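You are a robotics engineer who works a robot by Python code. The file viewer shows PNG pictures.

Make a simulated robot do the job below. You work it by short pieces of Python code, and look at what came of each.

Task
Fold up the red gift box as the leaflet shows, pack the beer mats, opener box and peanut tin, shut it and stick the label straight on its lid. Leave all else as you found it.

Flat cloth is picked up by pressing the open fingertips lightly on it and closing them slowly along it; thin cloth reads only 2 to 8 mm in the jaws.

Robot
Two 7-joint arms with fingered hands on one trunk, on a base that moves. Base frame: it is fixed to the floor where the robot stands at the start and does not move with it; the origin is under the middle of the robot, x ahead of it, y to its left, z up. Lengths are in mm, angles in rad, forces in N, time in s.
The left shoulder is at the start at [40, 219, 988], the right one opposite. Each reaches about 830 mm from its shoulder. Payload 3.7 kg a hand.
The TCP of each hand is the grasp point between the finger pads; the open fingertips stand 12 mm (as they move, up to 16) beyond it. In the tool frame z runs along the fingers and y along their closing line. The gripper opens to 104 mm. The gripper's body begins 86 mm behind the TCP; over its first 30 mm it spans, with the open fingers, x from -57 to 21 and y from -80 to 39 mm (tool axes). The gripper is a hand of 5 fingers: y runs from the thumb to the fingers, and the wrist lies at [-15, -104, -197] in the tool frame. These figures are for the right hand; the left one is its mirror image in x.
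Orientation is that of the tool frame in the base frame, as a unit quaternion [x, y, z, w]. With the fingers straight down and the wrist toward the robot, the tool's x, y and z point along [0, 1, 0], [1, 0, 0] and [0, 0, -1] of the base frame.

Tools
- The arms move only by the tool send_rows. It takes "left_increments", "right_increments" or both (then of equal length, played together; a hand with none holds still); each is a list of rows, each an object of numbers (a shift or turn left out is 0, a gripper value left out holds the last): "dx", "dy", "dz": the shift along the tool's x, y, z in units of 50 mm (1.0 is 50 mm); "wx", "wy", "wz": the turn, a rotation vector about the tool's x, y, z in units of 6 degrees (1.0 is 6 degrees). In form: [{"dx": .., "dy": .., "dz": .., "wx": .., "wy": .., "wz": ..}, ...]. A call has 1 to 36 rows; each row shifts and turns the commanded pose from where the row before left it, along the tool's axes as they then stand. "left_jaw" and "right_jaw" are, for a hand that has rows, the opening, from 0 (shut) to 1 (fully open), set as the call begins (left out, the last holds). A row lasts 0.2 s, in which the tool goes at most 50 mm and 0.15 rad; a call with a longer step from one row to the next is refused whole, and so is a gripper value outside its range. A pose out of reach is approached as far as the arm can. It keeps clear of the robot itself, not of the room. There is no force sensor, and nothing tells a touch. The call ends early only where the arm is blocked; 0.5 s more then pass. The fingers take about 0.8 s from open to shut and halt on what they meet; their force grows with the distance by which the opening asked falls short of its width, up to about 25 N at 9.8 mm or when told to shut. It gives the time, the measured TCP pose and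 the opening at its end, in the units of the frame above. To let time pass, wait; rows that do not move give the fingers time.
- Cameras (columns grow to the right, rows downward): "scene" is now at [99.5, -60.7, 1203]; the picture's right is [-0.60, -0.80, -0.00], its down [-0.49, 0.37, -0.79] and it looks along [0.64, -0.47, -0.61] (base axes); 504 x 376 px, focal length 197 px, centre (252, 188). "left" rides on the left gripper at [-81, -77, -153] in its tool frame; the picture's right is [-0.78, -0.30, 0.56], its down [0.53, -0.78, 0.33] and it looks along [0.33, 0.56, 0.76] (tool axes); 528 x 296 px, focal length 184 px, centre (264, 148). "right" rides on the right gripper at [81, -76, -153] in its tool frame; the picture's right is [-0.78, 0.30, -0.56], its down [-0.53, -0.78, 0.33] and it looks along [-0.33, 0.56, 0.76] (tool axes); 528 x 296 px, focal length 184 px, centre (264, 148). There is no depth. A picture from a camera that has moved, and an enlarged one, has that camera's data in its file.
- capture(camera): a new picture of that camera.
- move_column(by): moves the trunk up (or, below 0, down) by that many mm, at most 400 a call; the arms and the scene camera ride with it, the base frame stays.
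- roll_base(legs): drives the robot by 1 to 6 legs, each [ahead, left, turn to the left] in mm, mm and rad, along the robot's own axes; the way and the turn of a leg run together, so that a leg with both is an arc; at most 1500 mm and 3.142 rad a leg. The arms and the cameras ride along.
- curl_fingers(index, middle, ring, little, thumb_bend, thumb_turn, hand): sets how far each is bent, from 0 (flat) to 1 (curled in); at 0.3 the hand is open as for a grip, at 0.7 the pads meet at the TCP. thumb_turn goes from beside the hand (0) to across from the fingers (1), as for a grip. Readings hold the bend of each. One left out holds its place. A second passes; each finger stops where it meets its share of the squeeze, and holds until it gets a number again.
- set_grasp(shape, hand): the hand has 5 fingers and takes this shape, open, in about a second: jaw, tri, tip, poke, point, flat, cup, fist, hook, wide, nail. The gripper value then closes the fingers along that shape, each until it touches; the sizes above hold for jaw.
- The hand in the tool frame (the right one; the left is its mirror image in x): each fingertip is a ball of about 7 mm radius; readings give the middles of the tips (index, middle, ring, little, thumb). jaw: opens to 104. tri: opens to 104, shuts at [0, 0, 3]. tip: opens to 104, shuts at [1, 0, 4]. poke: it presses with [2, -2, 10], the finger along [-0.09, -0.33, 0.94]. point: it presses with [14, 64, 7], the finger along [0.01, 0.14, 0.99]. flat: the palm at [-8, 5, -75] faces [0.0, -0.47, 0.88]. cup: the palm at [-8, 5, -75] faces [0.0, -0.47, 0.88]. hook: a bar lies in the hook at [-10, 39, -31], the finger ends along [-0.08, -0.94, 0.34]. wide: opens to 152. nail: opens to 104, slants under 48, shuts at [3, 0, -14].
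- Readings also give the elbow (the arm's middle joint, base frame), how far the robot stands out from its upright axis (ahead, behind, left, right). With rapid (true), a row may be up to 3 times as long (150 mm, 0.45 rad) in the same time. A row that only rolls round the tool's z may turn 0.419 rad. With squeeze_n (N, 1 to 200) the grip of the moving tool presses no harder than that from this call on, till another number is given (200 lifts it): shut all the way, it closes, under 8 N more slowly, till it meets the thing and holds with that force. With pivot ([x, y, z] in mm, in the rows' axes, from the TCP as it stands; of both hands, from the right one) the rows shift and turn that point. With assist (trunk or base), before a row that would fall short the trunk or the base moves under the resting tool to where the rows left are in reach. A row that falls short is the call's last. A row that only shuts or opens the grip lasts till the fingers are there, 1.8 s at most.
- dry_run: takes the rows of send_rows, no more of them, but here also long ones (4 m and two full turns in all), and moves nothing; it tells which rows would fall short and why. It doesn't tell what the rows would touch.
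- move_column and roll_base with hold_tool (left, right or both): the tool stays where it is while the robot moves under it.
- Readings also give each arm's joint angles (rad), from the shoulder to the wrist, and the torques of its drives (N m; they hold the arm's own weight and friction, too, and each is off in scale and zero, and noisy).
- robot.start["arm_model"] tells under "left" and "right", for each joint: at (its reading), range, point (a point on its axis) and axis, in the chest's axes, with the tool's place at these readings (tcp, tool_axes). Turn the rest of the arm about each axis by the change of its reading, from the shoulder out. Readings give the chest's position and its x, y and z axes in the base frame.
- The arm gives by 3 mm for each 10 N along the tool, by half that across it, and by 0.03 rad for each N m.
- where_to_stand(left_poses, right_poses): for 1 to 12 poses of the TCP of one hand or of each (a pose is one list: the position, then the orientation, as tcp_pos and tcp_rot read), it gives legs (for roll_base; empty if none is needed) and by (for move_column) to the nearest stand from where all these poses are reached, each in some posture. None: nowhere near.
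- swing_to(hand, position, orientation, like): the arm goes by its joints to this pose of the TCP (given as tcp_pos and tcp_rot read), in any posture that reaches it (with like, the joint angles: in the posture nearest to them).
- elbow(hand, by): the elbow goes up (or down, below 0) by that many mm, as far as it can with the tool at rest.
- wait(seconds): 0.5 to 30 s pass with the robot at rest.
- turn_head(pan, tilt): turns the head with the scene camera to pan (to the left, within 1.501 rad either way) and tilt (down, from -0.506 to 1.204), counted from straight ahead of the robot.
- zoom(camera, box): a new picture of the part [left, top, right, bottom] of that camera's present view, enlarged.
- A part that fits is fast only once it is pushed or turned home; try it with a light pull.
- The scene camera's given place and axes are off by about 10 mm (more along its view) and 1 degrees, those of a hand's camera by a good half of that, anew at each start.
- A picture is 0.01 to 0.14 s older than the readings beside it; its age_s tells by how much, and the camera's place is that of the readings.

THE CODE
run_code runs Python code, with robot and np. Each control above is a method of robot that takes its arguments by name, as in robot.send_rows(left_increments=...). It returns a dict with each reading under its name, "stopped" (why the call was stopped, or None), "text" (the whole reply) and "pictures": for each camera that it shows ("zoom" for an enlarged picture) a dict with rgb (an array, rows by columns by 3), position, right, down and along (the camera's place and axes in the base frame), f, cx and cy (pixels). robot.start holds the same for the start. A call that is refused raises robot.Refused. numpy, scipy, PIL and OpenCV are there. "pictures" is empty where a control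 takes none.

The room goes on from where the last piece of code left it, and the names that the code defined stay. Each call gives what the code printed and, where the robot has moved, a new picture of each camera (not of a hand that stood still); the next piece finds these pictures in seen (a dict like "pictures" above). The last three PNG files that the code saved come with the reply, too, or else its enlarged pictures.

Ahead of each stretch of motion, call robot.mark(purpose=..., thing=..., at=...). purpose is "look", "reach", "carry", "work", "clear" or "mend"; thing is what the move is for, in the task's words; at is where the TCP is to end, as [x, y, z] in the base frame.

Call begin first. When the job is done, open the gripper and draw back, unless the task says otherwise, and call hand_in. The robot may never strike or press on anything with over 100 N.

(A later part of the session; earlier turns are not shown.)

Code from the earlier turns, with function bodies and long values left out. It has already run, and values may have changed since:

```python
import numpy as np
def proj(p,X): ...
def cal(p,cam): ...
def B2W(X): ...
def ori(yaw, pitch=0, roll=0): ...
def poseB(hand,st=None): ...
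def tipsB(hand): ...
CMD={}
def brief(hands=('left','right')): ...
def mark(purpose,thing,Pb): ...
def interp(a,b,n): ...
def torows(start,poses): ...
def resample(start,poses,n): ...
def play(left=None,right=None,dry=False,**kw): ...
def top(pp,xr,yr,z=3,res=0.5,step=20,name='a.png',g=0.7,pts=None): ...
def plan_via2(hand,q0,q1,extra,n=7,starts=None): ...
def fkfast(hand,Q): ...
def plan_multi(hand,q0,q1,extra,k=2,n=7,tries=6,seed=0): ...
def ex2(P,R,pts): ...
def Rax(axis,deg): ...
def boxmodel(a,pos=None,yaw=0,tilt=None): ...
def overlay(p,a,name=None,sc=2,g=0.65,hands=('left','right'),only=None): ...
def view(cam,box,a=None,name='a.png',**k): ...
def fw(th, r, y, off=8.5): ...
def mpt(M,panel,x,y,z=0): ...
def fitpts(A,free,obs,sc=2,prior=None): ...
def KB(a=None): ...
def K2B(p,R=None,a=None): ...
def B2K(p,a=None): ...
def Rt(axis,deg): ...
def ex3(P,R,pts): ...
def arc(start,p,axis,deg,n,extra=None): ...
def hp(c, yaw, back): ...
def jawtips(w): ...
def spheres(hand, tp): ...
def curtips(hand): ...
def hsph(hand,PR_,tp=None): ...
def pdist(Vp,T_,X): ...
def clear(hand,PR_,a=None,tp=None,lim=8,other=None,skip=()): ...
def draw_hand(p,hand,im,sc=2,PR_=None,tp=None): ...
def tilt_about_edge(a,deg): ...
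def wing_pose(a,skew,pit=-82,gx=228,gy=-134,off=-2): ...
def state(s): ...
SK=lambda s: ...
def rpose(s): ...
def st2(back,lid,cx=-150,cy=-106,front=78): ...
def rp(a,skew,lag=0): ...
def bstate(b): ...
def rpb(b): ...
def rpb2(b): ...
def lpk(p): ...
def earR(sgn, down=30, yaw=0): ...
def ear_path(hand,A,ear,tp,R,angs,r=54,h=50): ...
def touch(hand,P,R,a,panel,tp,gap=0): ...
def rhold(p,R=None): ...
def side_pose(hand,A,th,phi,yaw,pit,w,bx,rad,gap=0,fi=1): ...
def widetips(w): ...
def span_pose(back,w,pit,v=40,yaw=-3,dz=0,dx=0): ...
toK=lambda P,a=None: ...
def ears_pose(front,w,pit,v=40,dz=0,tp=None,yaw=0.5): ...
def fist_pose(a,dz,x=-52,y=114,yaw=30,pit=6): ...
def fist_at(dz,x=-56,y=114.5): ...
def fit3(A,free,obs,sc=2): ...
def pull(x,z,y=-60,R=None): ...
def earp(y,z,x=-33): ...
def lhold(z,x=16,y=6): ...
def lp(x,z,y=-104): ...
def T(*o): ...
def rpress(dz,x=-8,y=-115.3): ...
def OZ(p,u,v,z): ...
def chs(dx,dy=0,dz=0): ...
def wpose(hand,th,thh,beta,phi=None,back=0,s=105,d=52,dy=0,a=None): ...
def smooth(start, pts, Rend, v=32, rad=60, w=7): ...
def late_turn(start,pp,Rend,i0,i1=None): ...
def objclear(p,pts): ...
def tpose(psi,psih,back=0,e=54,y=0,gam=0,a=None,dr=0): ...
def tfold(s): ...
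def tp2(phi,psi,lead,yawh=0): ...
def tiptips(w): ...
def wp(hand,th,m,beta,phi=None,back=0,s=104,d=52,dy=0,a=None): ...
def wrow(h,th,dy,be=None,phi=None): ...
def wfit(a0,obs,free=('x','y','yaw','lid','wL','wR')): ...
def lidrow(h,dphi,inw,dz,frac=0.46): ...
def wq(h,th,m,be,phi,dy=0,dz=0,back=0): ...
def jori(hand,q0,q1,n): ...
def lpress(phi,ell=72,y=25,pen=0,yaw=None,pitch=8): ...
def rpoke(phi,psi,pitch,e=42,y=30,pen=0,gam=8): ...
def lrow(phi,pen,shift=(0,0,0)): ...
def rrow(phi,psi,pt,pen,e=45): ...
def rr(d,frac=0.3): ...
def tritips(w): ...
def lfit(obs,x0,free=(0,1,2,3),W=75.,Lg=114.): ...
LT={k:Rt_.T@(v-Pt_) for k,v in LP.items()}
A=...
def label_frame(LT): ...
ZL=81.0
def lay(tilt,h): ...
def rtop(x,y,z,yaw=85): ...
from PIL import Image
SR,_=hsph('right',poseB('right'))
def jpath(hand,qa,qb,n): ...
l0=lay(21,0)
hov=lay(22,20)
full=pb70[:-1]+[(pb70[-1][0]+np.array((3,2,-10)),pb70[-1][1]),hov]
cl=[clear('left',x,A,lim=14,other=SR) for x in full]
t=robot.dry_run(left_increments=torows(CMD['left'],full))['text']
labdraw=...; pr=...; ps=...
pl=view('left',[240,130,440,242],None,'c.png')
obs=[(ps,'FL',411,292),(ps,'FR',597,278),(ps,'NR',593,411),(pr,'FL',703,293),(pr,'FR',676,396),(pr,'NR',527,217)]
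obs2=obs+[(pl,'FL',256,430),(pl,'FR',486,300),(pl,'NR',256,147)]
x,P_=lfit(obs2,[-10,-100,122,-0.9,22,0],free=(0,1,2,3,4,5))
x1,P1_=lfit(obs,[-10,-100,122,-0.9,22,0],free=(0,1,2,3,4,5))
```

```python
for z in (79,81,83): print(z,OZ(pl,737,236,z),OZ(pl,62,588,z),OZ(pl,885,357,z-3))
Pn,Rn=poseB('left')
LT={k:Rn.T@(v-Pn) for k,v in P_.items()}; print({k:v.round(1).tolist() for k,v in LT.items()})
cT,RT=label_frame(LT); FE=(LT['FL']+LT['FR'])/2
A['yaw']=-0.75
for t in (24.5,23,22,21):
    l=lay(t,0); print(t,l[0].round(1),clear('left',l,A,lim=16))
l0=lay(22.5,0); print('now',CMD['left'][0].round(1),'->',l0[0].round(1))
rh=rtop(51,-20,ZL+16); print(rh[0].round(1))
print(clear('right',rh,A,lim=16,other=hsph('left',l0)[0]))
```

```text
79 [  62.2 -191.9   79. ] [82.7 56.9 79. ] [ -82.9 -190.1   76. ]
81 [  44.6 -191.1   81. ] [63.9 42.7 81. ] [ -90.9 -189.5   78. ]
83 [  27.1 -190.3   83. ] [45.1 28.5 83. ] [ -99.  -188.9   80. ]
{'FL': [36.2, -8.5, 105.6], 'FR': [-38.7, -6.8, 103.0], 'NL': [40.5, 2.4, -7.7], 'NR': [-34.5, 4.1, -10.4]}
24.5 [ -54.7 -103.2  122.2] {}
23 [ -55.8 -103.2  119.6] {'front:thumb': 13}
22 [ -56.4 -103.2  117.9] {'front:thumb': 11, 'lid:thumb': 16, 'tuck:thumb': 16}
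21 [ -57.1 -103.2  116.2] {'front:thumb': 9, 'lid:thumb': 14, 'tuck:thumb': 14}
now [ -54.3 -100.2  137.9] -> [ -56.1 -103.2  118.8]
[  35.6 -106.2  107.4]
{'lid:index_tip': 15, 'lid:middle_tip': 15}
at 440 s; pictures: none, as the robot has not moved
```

```python
l0=lay(22.5,-1); l0=(l0[0]+np.array((0.5,-1.5,0)),l0[1])
rh=rtop(50,-20,ZL+15)
pR=smooth(CMD['right'],[(33,-125,138),rh[0]],rh[1],v=20,rad=40)
pL=interp(CMD['left'],l0,len(pR)-1)+[l0]
t=robot.dry_run(left_increments=torows(CMD['left'],pL),right_increments=torows(CMD['right'],pR))['text']; print(t[:80],len(pR))
cl=[clear('right',b_,A,lim=10,other=hsph('left',a_)[0]) for a_,b_ in zip(pL,pR)]; print(cl)
if t.startswith('every row') and not any(cl):
    mark('carry','label',l0[0])
    r=play(left=pL,right=pR); print(r['stopped']); brief(['left','right'])
    ps=view('scene',[165,155,275,245],None,'a.png'); labdraw(ps,'a.png')
    pr=view('right',[150,40,370,240],None,'b.png'); labdraw(pr,'b.png')
    pl=view('left',[240,120,440,232],None,'c.png'); labdraw(pl,'c.png')
```

```text
every row is in reach
left fingertips at the last pose, as now bent (base frame) 8
[{}, {}, {}, {}, {}, {}, {}, {}]
None
left tcp [ -56.8 -103.   118.4] dev [-1.2  1.7  0.6] 0.2deg elbow [-467.7  132.3   95. ] w 1.0 bend [0.71, 0.71, 1.0, 1.0, 0.71, 1.0]
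   q [-0.04, 0.23, -0.85, 1.78, 1.25, 0.92, -1.33] tq [4.45, -2.43, 2.35, 6.78, -1.04, 0.34, 0.19]
   tips [[-52.7, -111.2, 121.9], [-52.5, -94.0, 121.6], [-120.5, -79.4, 133.9], [-126.8, -67.5, 135.9], [-56.7, -102.9, 112.5]]
right tcp [  35.7 -107.3  105.3] dev [ 1.1 -1.  -1.1] 0.1deg elbow [-199.6 -375.   248.1] w 0.0 bend [0.7, 0.71, 0.71, 0.71, 0.74, 1.0]
   q [0.99, 0.07, -0.77, 1.08, 1.15, -1.38, -0.84] tq [14.92, -1.99, 3.82, 4.44, 0.52, 0.52, -0.04]
   tips [[31.6, -102.8, 101.9], [47.8, -104.7, 102.4], [63.0, -105.9, 105.4], [78.4, -106.2, 117.3], [38.3, -107.3, 105.2]]
FL [427. 320.] FR [608. 306.] NL [397. 468.] NR [610. 451.] 
FL [557. 356.] FR [509. 545.] NL [348. 141.] NR [194. 376.] 
FL [259. 479.] FR [487. 350.] NL [-29. 396.] NR [259. 196.]
at 442 s; pictures: scene, right, left, a.png, b.png, c.png
```

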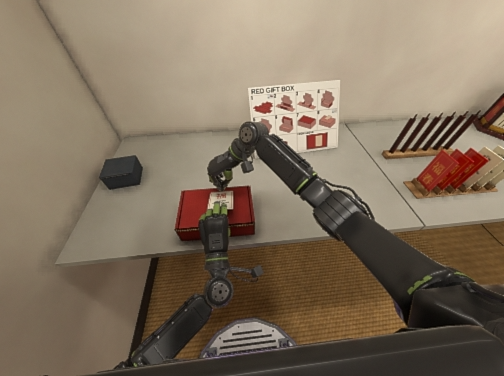

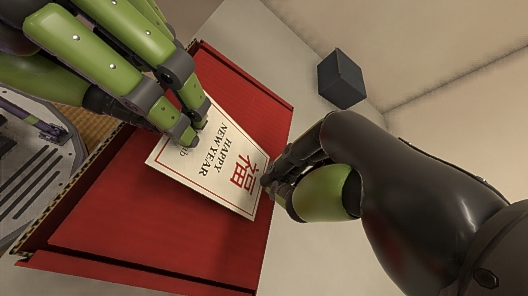

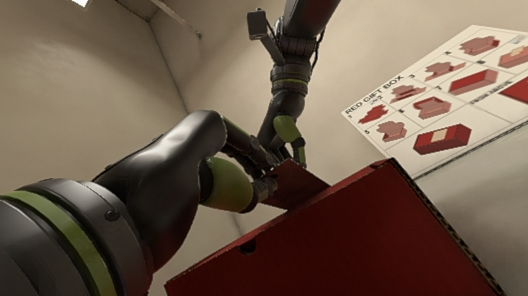

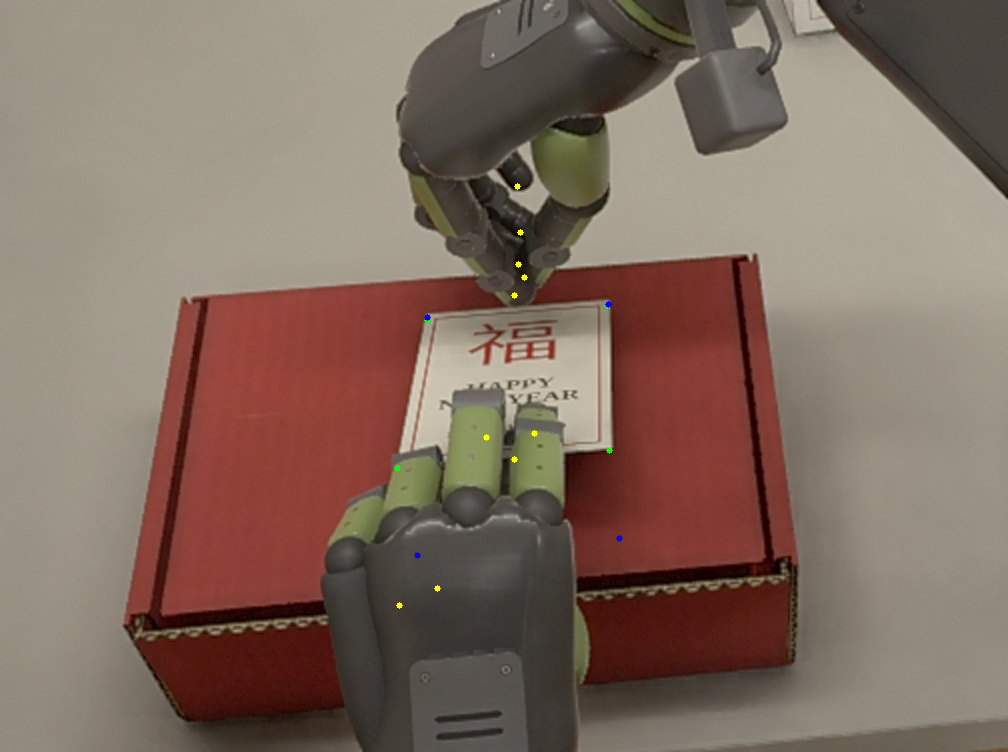

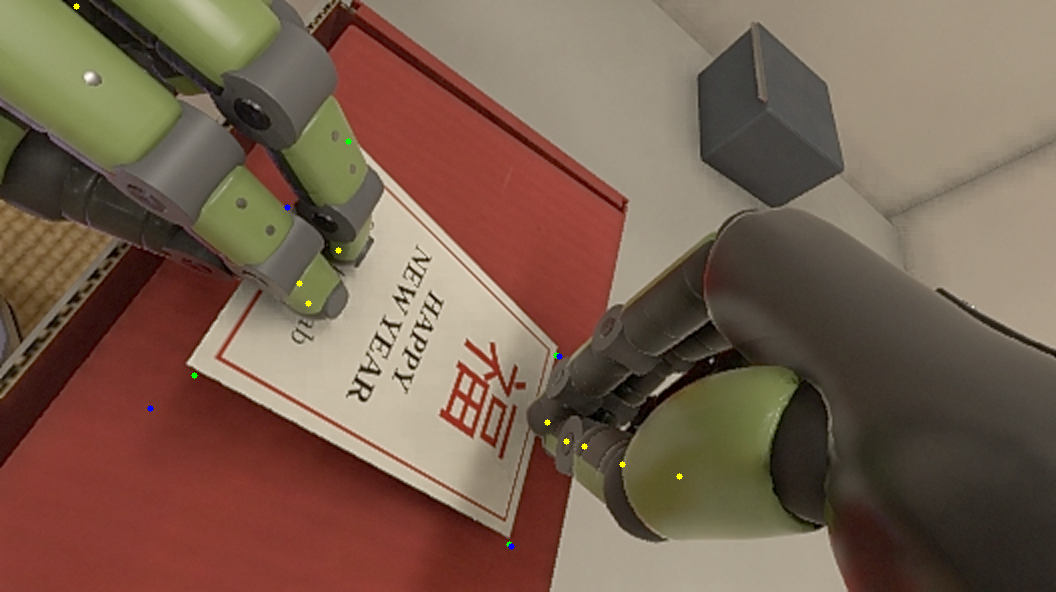

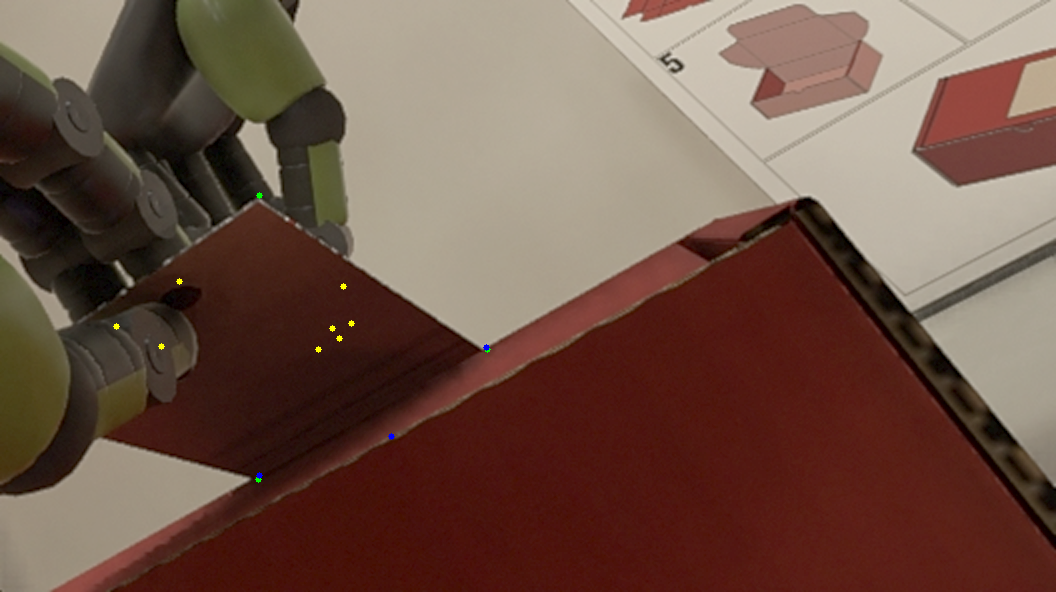

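```python
FLp,FRp=OZ(ps,425,315,81),OZ(ps,610,300,81); BL,BR=OZ(ps,206,298,81),OZ(ps,732,259,81)
print(FLp,FRp,BL,BR)
ang=lambda a_,b_: np.degrees(np.arctan2(-(a_-b_)[0],(a_-b_)[1]))
print('far edge',ang(FLp,FRp),'lid back',ang(BL,BR),'offset',((FLp+FRp)/2-(BL+BR)/2).round(1))
x,P2=lfit([(ps,'FL',425,315),(ps,'FR',610,300),(ps,'NR',612,450),(pr,'FL',557,347),(pr,'FR',510,537),(pr,'NR',187,364)],[-10,-100,102,-0.9,22,0],free=(0,1,2,3,4,5))
print({k:v.round(1).tolist() for k,v in P2.items()})
z=view('scene',[200,183,245,217],None,'a.png')
z=view('left',[270,160,350,220],None,'c.png')
```

```text
[ 43.5 -63.3  81. ] [  43.1 -140.3   81. ] [63.1 28.3 81. ] [  60.4 -193.5   81. ]
far edge -0.29763773572349284 lid back -0.6974344635867858 offset [-18.5 -19.2   0. ]
label [-14.7, -101.1, 107.7, -0.4, 22.4, -0.2] res [0.8, 1.6, 0.9, 1.0, 1.6, 1.2]
{'FL': [38.2, -64.0, 85.9], 'FR': [37.8, -139.0, 86.1], 'NL': [-67.2, -63.3, 129.3], 'NR': [-67.7, -138.3, 129.5]}
at 442 s; pictures: a.png, c.png
```

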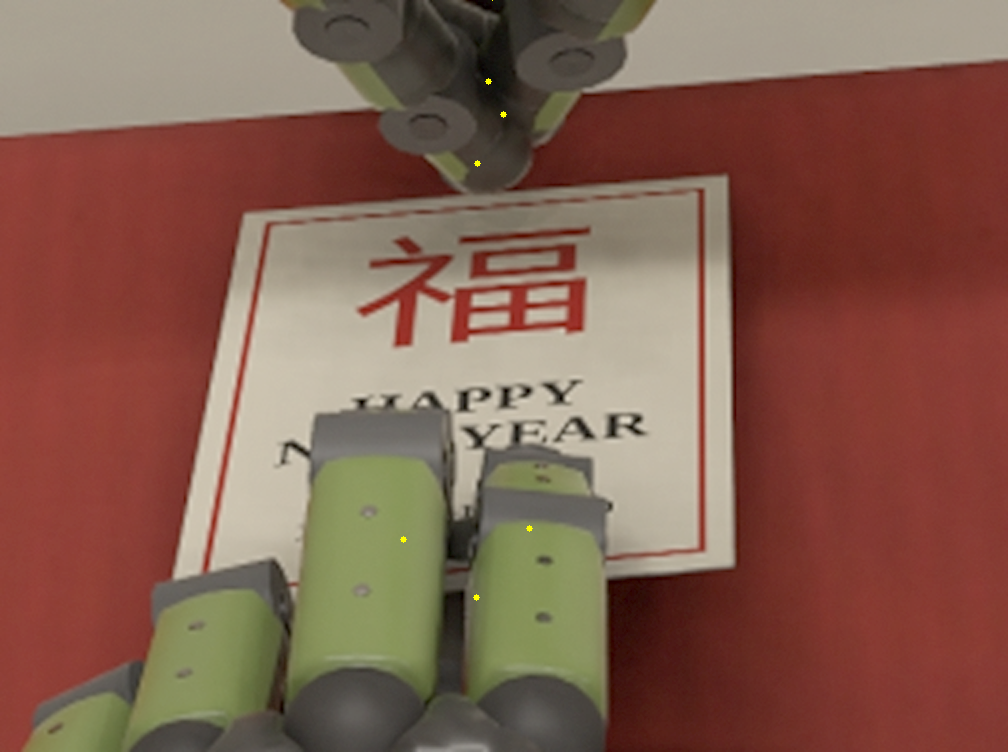

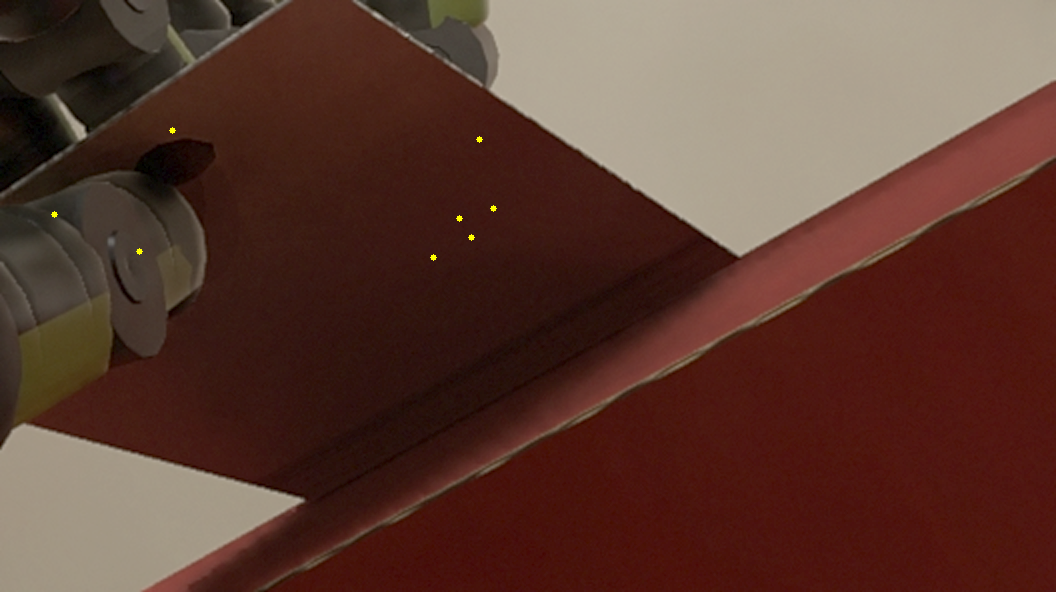

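```python
r1=(CMD['right'][0]+np.array((-0.5,0.5,-11.5)),CMD['right'][1])
l1=(CMD['left'][0]+np.array((0,0,-1.5)),CMD['left'][1])
mark('work','label (hold its far end on the lid)',r1[0])
r=play(right=interp(CMD['right'],r1,3),left=interp(CMD['left'],l1,3)); print(r['stopped']); brief(['left','right'])
ps=view('scene',[165,155,275,245],None,'a.png'); labdraw(ps,'a.png')
pr=view('right',[150,40,370,240],None,'b.png'); labdraw(pr,'b.png')
pl=view('left',[240,120,440,232],None,'c.png'); labdraw(pl,'c.png')
```

```text
None
left tcp [ -56.5 -102.9  118.4] dev [-0.9  1.8  2.1] 0.3deg elbow [-470.6  132.4   99.8] w 1.0 bend [0.71, 0.71, 1.0, 1.0, 0.71, 1.0]
   q [-0.04, 0.24, -0.85, 1.77, 1.25, 0.92, -1.32] tq [5.06, -1.75, 2.36, 6.52, -1.24, 0.44, 0.24]
   tips [[-52.1, -111.1, 121.1], [-52.2, -93.9, 121.6], [-120.2, -79.0, 133.9], [-126.4, -67.1, 135.8], [-56.5, -102.8, 112.5]]
right tcp [  35.3 -106.1   96.2] dev [ 1.2 -0.4  1.3] 0.3deg elbow [-198.9 -372.5  246.7] w 0.0 bend [0.71, 0.71, 0.71, 0.71, 0.74, 1.0]
   q [0.98, 0.06, -0.77, 1.06, 1.15, -1.36, -0.85] tq [13.09, -2.05, 2.62, 3.13, 0.25, 0.05, -0.1]
   tips [[30.5, -102.6, 91.6], [47.4, -103.6, 93.4], [62.6, -104.8, 96.4], [77.9, -105.1, 108.4], [37.9, -106.1, 96.1]]
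FL [428. 319.] FR [608. 306.] NL [397. 467.] NR [609. 450.] 
FL [568. 352.] FR [521. 547.] NL [357. 124.] NR [195. 365.] 
FL [263. 481.] FR [491. 352.] NL [-25. 399.] NR [263. 199.] 
at 443 s; pictures: scene, right, a.png, b.png, c.png
```

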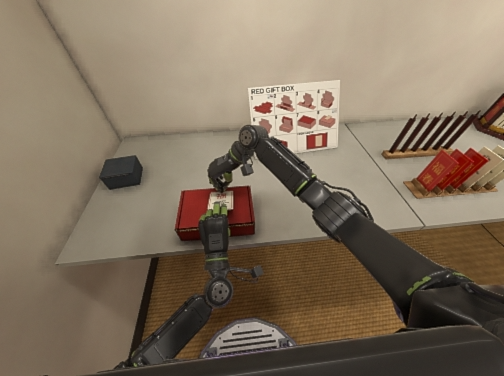

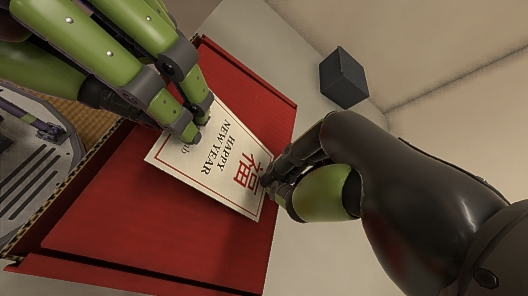

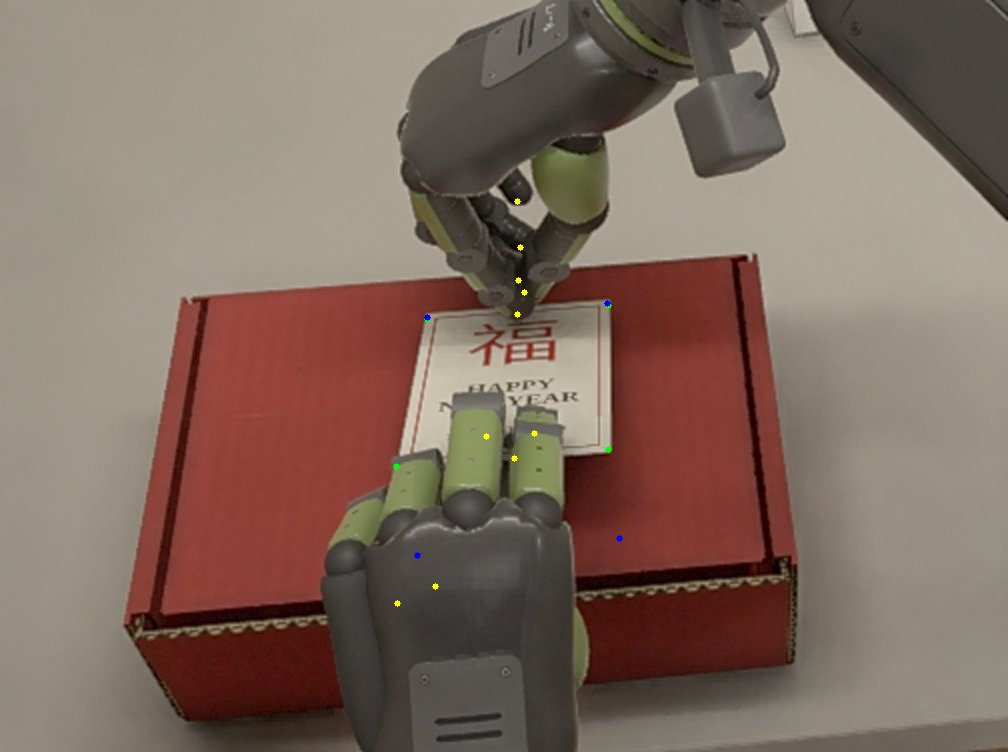

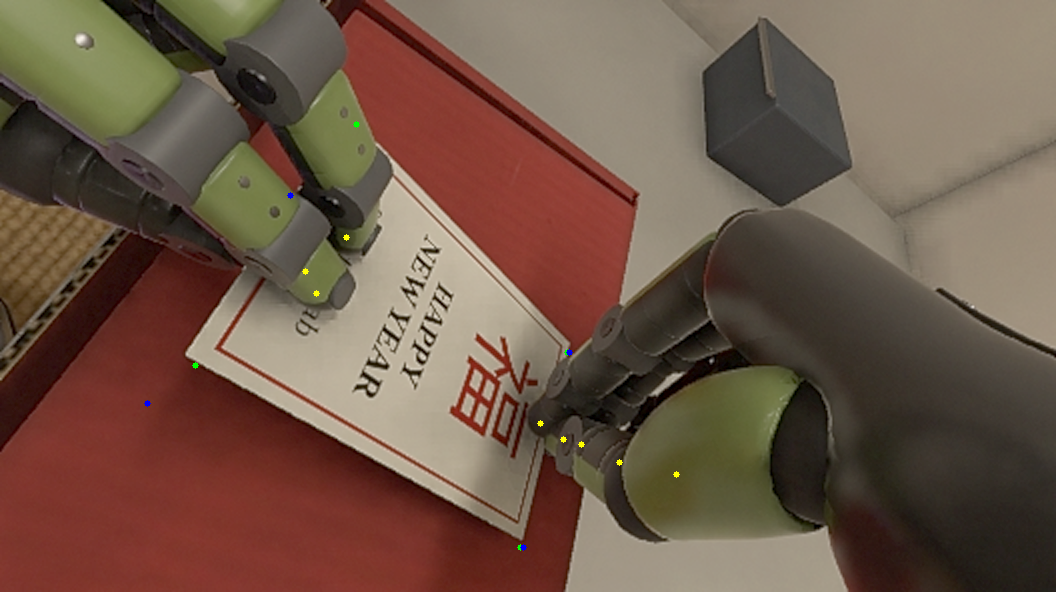

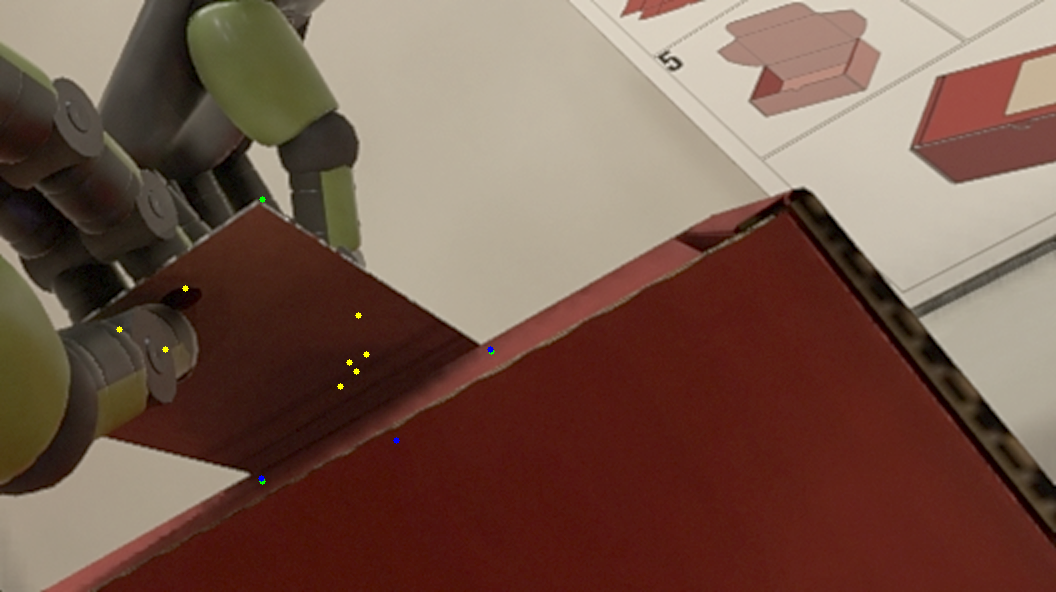

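```python
P0,R0=CMD['left']
pL=[(P0+np.array((0,0,1.5)),R0),(P0+np.array((0,0,2)),R0),(P0+np.array((-4,0,2)),R0),(P0+np.array((-11,0,1)),R0),(P0+np.array((-19,0,0)),R0),(P0+np.array((-29,0,0)),R0),(P0+np.array((-42,2,3)),R0),(P0+np.array((-52,6,8)),R0)]
cl=[clear('left',x,A,tp=tritips(10),lim=12) for x in pL]; print(cl)
t=robot.dry_run(left_increments=torows(CMD['left'],pL))['text']; print(t[:80])
if t.startswith('every row') and all(min(list(c.values())+[99])>4 for c in cl):
    mark('clear','label',pL[-1][0])
    r=play(left=pL,left_jaw=0.10); print(r['stopped']); brief(['left','right'])
    ps=view('scene',[165,155,275,245],None,'a.png'); labdraw(ps,'a.png')
    pr=view('right',[150,40,370,240],None,'b.png'); labdraw(pr,'b.png')
    pl=view('left',[240,120,440,232],None,'c.png')
```

```text
[{'front:thumb': 8, 'lid:thumb': 10, 'tuck:thumb': 12}, {'front:thumb': 8, 'lid:thumb': 11}, {'front:thumb': 8, 'lid:thumb': 11, 'tuck:thumb': 11}, {'front:thumb': 7, 'lid:thumb': 10, 'tuck:thumb': 10}, {'front:thumb': 5, 'lid:thumb': 12, 'tuck:thumb': 12}, {'front:thumb': 7}, {}, {}]
every row is in reach
left fingertips at the last pose, as now bent (base frame)
None
left tcp [-109.2  -96.1  124.7] dev [-1.6  2.6  0.4] 0.3deg elbow [-506.   152.7  105.2] w 10.6 bend [0.65, 0.67, 0.97, 0.97, 0.66, 1.0]
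   q [-0.15, 0.3, -0.9, 1.9, 1.21, 0.98, -1.36] tq [3.41, -1.52, 2.15, 6.62, -1.17, 0.39, 0.25]
   tips [[-101.2, -105.6, 134.8], [-103.2, -86.8, 135.5], [-166.9, -71.9, 137.3], [-172.5, -60.9, 136.6], [-110.7, -95.3, 111.4]]
right tcp [  34.8 -107.1   93.7] dev [ 0.8 -1.4 -1.2] 0.2deg elbow [-199.4 -371.6  241.8] w 0.0 bend [0.7, 0.71, 0.71, 0.71, 0.74, 1.0]
   q [0.97, 0.06, -0.77, 1.06, 1.15, -1.36, -0.86] tq [15.74, -2.74, 3.85, 4.4, 0.62, 0.47, -0.04]
   tips [[30.5, -102.8, 89.5], [46.9, -104.6, 90.8], [62.1, -105.9, 93.9], [77.4, -106.2, 105.8], [37.4, -107.2, 93.6]]
FL [405. 413.] FR [597. 398.] NL [368. 589.] NR [595. 570.] 
FL [472. 263.] FR [393. 463.] NL [166. -59.] NR [-134.  159.]
at 445 s; pictures: scene, right, left, a.png, b.png, c.png
```

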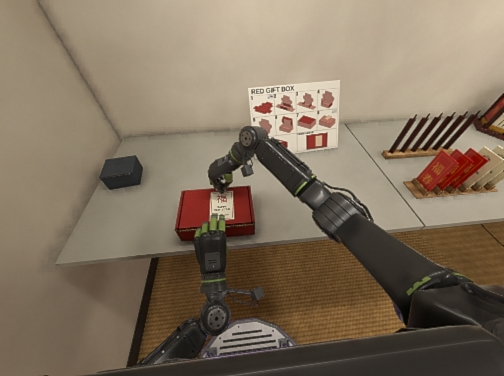

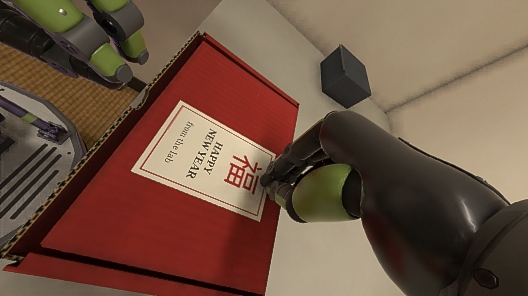

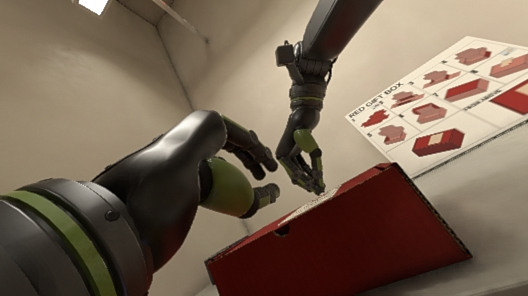

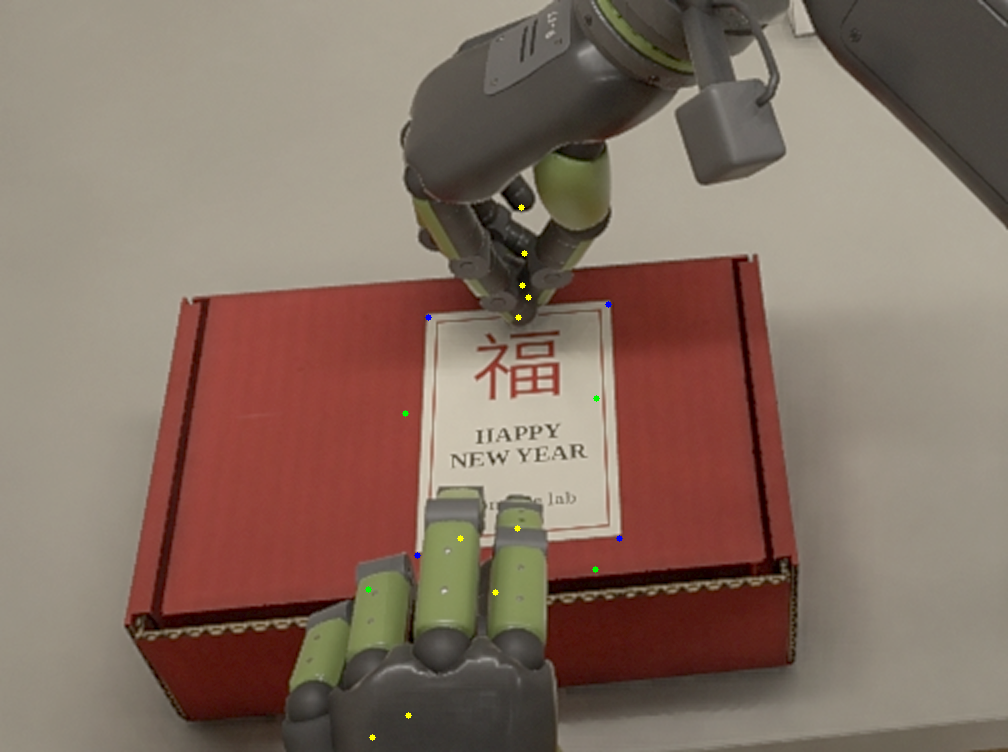

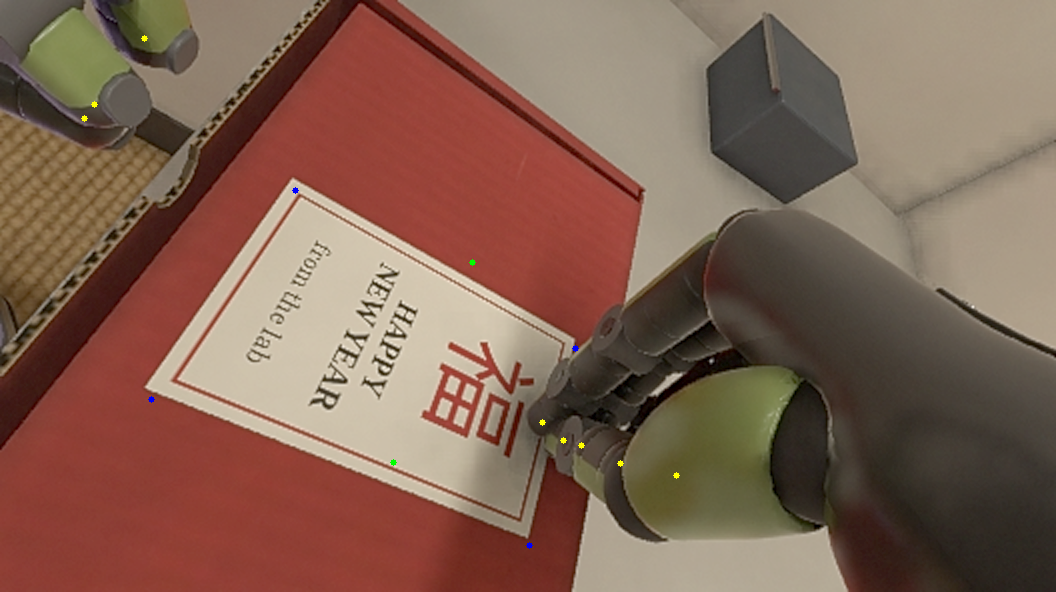

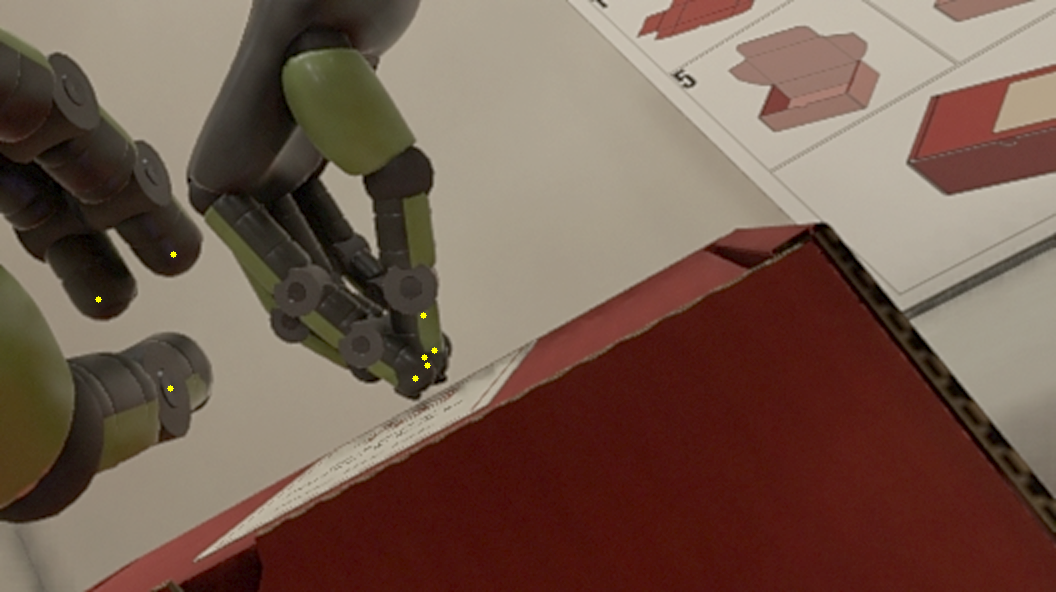

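```python
def zl(x): return ZL-3*(61-x)/150   # label top along the lid
def dabs(pts,over=7,up=9,hold=2,first_here=False):
    out=[]; prev=CMD['right']
    for i,(x,y) in enumerate(pts):
        top=rtop(x,y,zl(x)+up+1)
        if not(i==0 and first_here):
            n=max(1,int(np.ceil(np.linalg.norm(top[0]-prev[0])/32))); out+=interp(prev,top,n)
        out+=[rtop(x,y,zl(x)+1),rtop(x,y,zl(x)-over/2+1)]+[rtop(x,y,zl(x)-over+1)]*(1+hold)+[rtop(x,y,zl(x)+1),top]; prev=top
    return out
print(CMD['right'][0].round(1),rtop(49.5,-19.5,zl(50)+1)[0].round(1))
pR=dabs([(49.5,-19.5),(-3,-20)],first_here=True)
Lh=(np.array((-120.,150,200)),ori(-5,72))
for via in ([(-122,-50,160)],[(-105,-30,170)],[(-80,0,180)]):
    pL=smooth(CMD['left'],via+[Lh[0]],Lh[1],v=24)
    print(via,len(pL),robot.dry_run(left_increments=torows(CMD['left'],pL))['text'][:330])
print(len(pR),robot.dry_run(right_increments=torows(CMD['right'],pR))['text'][:100])
```

```text
[  34.1 -105.7   94.9] [  34.1 -105.7   92.2]
[(-122, -50, 160)] 12 every row is in reach
left fingertips at the last pose, as now bent (base frame): [[540.0, -26.0, 991.0], [548.0, -10.0, 991.0], [495.0, 31.0, 993.0], [495.0, 43.0, 992.0], [536.0, -15.0, 967.0]]
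[(-105, -30, 170)] 12 every row is in reach
left fingertips at the last pose, as now bent (base frame): [[540.0, -26.0, 991.0], [548.0, -10.0, 991.0], [495.0, 31.0, 993.0], [495.0, 43.0, 993.0], [536.0, -15.0, 967.0]]
[(-80, 0, 180)] 13 every row is in reach
left fingertips at the last pose, as now bent (base frame): [[540.0, -27.0, 991.0], [548.0, -10.0, 991.0], [495.0, 31.0, 993.0], [495.0, 43.0, 992.0], [536.0, -15.0, 967.0]]
16 every row is in reach
right fingertips at the last pose, as now bent (base frame): [[546.0, -288.0,
at 445 s; pictures: scene
```

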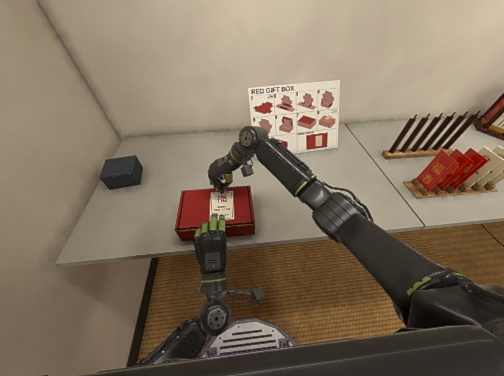

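```python
Lh=(np.array((-135.,110,200)),ori(-5,72))
pR=dabs([(49.5,-19.5),(-3,-20)],first_here=True)[:-2]
pL=resample(CMD['left'],smooth(CMD['left'],[(-122,-50,160),Lh[0]],Lh[1],v=22),len(pR))
t=robot.dry_run(left_increments=torows(CMD['left'],pL),right_increments=torows(CMD['right'],pR))['text']; print(t[:80])
cl=[clear('left',a_,A,tp=tritips(10),lim=10,other=hsph('right',b_)[0]) for a_,b_ in zip(pL,pR)]; print(cl)
if t.startswith('every row') and not any(cl):
    mark('work','label (press it on the lid)',pR[-1][0])
    r=play(left=pL,right=pR); print(r['stopped']); brief(['left','right'])
    ps=view('scene',[165,155,275,245],None,'a.png'); labdraw(ps,'a.png')
    pr=view('right',[130,20,400,240],None,'b.png')
```

```text
every row is in reach
left fingertips at the last pose, as now bent (base frame)
[{}, {}, {}, {}, {}, {}, {}, {}, {}, {}, {}, {}, {}, {}]
None
left tcp [-135.3  112.3  200.2] dev [-0.3  2.3  0.2] 0.4deg elbow [-528.2  357.5  275.2] w 10.5 bend [0.65, 0.67, 0.95, 0.96, 0.66, 1.0]
   q [-0.52, 1.11, -0.46, 2.32, 1.47, 1.06, -0.94] tq [2.61, 8.06, 4.13, 5.76, -1.03, 0.72, 0.19]
   tips [[-128.0, 102.4, 210.4], [-126.7, 120.7, 210.5], [-187.5, 141.8, 210.4], [-194.5, 153.1, 212.1], [-136.9, 112.8, 186.9]]
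right tcp [ -18.9 -106.    89.5] dev [-0.5 -0.4  5.4] 0.5deg elbow [-226.  -399.7  214.8] w 0.0 bend [0.71, 0.71, 0.71, 0.71, 0.74, 1.0]
   q [0.84, 0.15, -0.79, 1.36, 1.1, -1.38, -0.7] tq [9.52, -1.12, 1.51, 2.23, -0.03, 0.07, -0.09]
   tips [[-23.7, -103.1, 86.2], [-6.8, -103.4, 86.7], [8.4, -104.6, 89.8], [23.7, -105.0, 101.7], [-16.3, -106.0, 89.4]]
FL [-216.  391.] FR [  1. 386.] NL [-442.  592.] NR [-175.  586.]
at 449 s; pictures: scene, right, left, a.png, b.png
```

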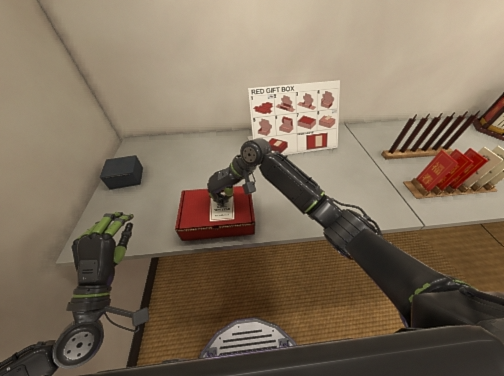

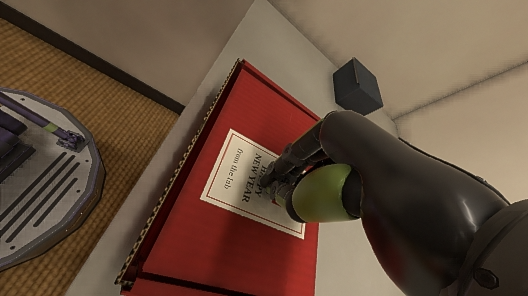

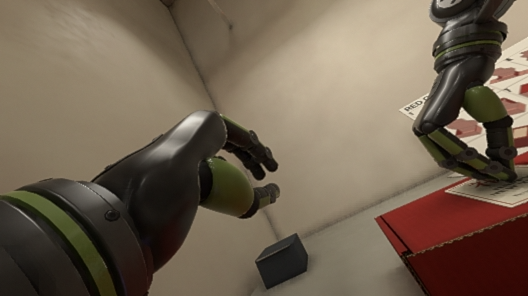

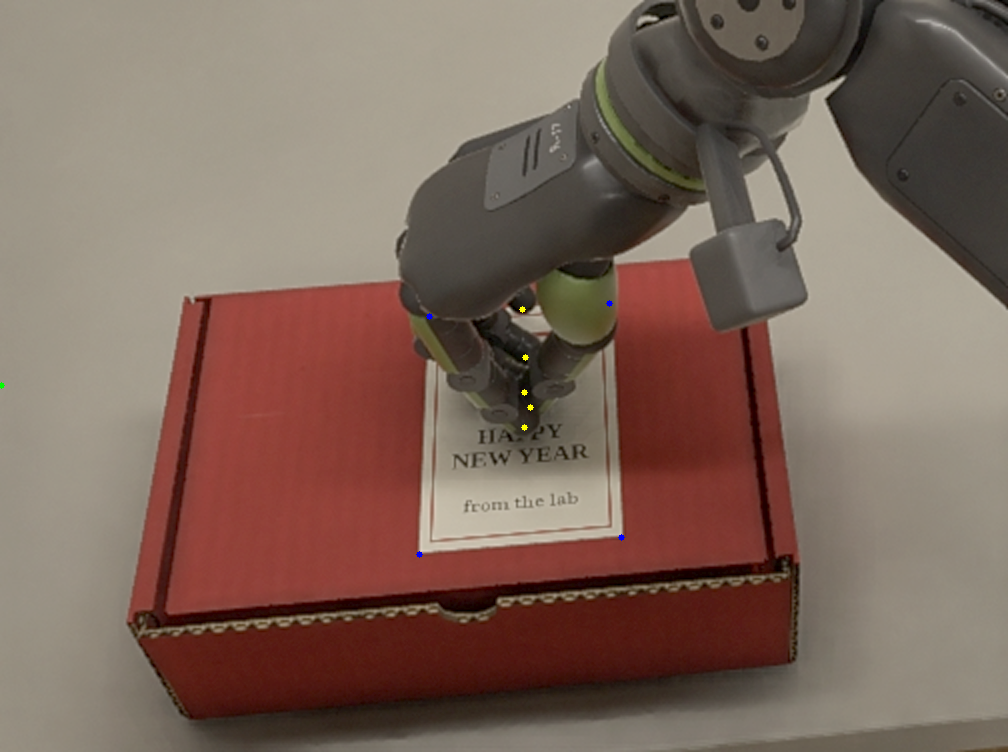

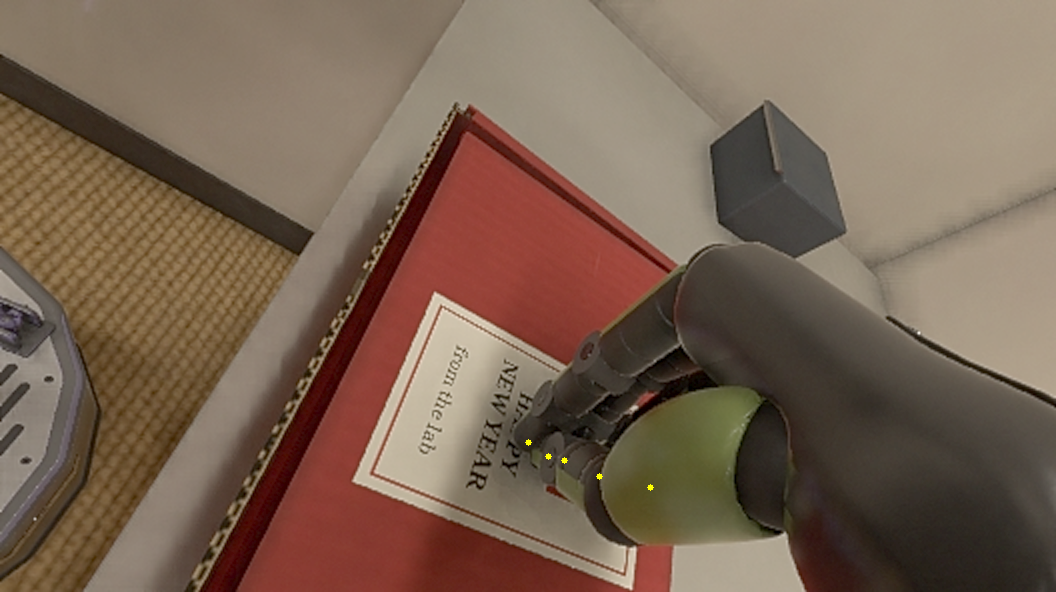

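```python
up0=[rtop(-3,-20,zl(-3)+1),rtop(-3,-20,zl(-3)+10)]
keep=CMD['right']; CMD['right']=up0[-1]
pD=dabs([(-39,-43),(-39,3),(32,3),(32,-43)],over=7,hold=1)
CMD['right']=keep
pR=up0+pD
print(len(pR))
end=(np.array((15.,-205,165)),ori(85))
tail=smooth(pR[-1],[pR[-1][0]+np.array((0,-8,30)),end[0]],end[1],v=30)
print(len(tail))
t=robot.dry_run(right_increments=torows(CMD['right'],pR[:36]))['text']; print(t[:80])
print([ {k:v for k,v in clear('right',x,A,lim=3).items() if 'lid' not in k} for x in pR[4::7]])
if t.startswith('every row') and len(pR)<=36:
    mark('work','label (press its corners on the lid)',pR[-3][0])
    r=play(right=pR); print(r['stopped']); brief(['right'])
    ps=view('scene',[165,155,275,245],None,'a.png'); labdraw(ps,'a.png')
    pr=view('right',[130,20,400,240],None,'b.png')
```

```text
35
5
every row is in reach
right fingertips at the last pose, as now bent (base frame
[{}, {}, {}, {}, {}]
None
right tcp [  16.8 -129.9  101.3] dev [ 0.6 -0.9  0.5] 0.2deg elbow [-217.  -400.4  231.8] w 0.0 bend [0.71, 0.71, 0.71, 0.71, 0.74, 1.0]
   q [0.92, 0.15, -0.75, 1.23, 1.15, -1.41, -0.8] tq [14.97, -1.45, 4.19, 4.38, 0.6, 0.43, 0.0]
   tips [[12.1, -127.0, 98.0], [28.9, -127.3, 98.4], [44.1, -128.6, 101.4], [59.5, -128.9, 113.3], [18.5, -129.4, 101.4]]
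FL [-214.  389.] FR [  4. 384.] NL [-439.  589.] NR [-173.  584.]
at 456 s; pictures: scene, right, a.png, b.png
```

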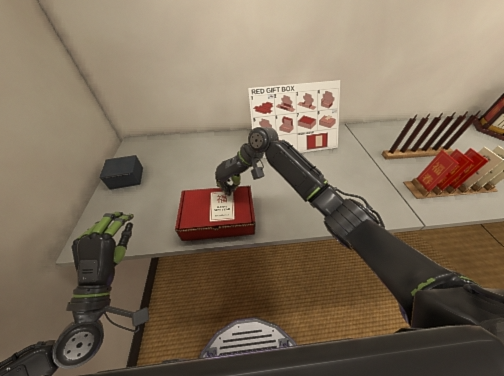

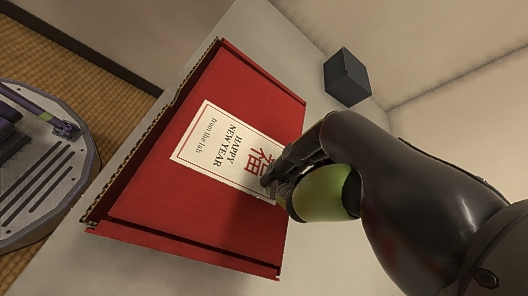

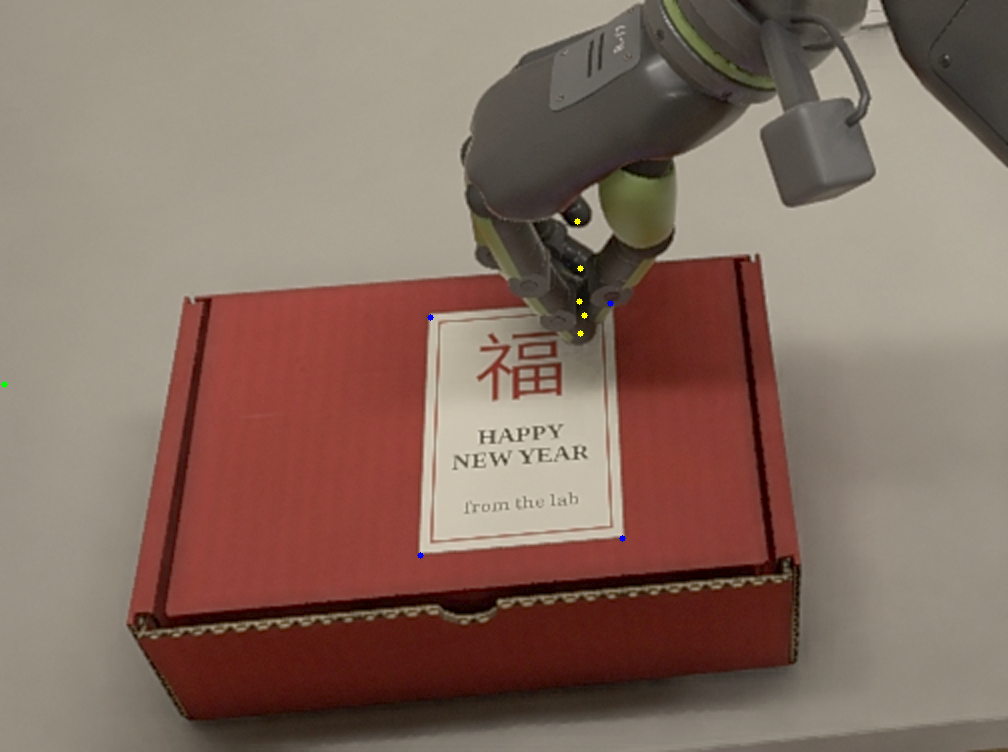

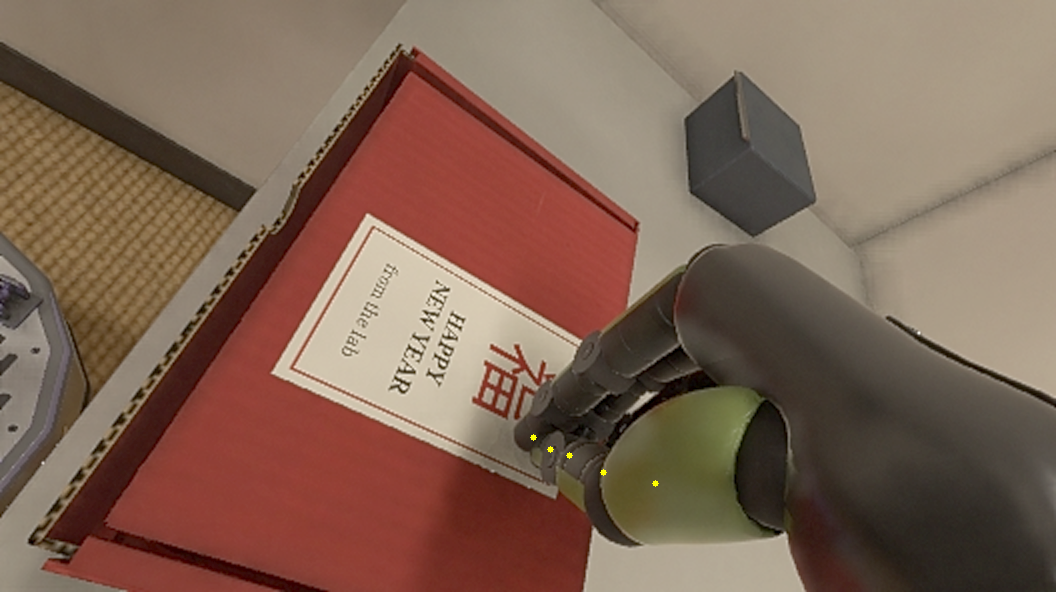

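```python
before=robot.zoom(camera='scene',box=[175,178,260,238])['pictures']['zoom']; Image.fromarray(before['rgb']).resize((1008,752),Image.LANCZOS).save('b.png')
pR=[rtop(32,-43,zl(32)+3),rtop(32,-43,zl(32)-1.5),rtop(32,-43,zl(32)-1.5),rtop(34.5,-43,zl(32)-1.5),rtop(37.5,-43,zl(32)-1.5),rtop(37.5,-43,zl(32)-1.5)]
mark('work','label (rub it lightly: is it fast)',pR[-1][0])
r=play(right=pR); print(r['stopped']); brief(['right'])
after=robot.zoom(camera='scene',box=[175,178,260,238])['pictures']['zoom']; Image.fromarray(after['rgb']).resize((1008,752),Image.LANCZOS).save('c.png')
import cv2
def shift(b,a,u,v,h=14):
    gb=cv2.cvtColor(b['rgb'],cv2.COLOR_RGB2GRAY).astype(np.float32); ga=cv2.cvtColor(a['rgb'],cv2.COLOR_RGB2GRAY).astype(np.float32)
    m=cv2.matchTemplate(ga[v-h-10:v+h+10,u-h-10:u+h+10],gb[v-h:v+h,u-h:u+h],cv2.TM_CCOEFF_NORMED); m=cv2.resize(m,None,fx=5,fy=5,interpolation=cv2.INTER_CUBIC)
    j,i=np.unravel_index(m.argmax(),m.shape); return round((i-2)/5-10,1),round((j-2)/5-10,1),round(float(m.max()),2)
b_,a_=cal(before,'scene'),cal(after,'scene')
for nm,(x,y,z) in dict(labNL=(-53,17.5,78.5),labNR=(-53,-57.5,78.5),labFL=(61,17.5,81),text=(-10,-20,79.5),notch=(-81,0,75),backL=(80,112,81),frontR=(-78,-112,81),frontL=(-78,112,81)).items():
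    X=K2B((x,y,0),a=A); X[2]=z; u,v=proj(b_,B2W(X))[0].round().astype(int)
    try: print(nm,u,v,shift(before,after,u,v))
    except Exception as e: print(nm,u,v,'edge')
```

```text
None
right tcp [  21.8 -128.4   90.4] dev [0.1 0.6 1.1] 0.2deg elbow [-211.7 -395.9  226.9] w 0.0 bend [0.71, 0.71, 0.71, 0.71, 0.74, 1.0]
   q [0.92, 0.13, -0.75, 1.18, 1.15, -1.39, -0.84] tq [13.65, -1.05, 3.46, 3.49, 0.0, 0.55, -0.12]
   tips [[17.1, -125.6, 87.1], [33.9, -125.8, 87.5], [49.1, -127.1, 90.5], [64.5, -127.3, 102.4], [23.5, -128.0, 90.5]]
labNL 208 268 (0.2, -0.6, 0.99)
labNR 351 256 (0.0, -0.6, 0.99)
labFL 215 99 (0.0, 0.0, 1.0)
text 279 194 (0.2, -0.4, 0.98)
notch 241 316 (0.2, -0.6, 0.98)
backL 55 86 (0.2, -0.2, 1.0)
frontR 458 286 (0.0, -0.6, 0.97)
frontL 15 324 edge
at 457 s; pictures: scene, right, b.png, c.png
```

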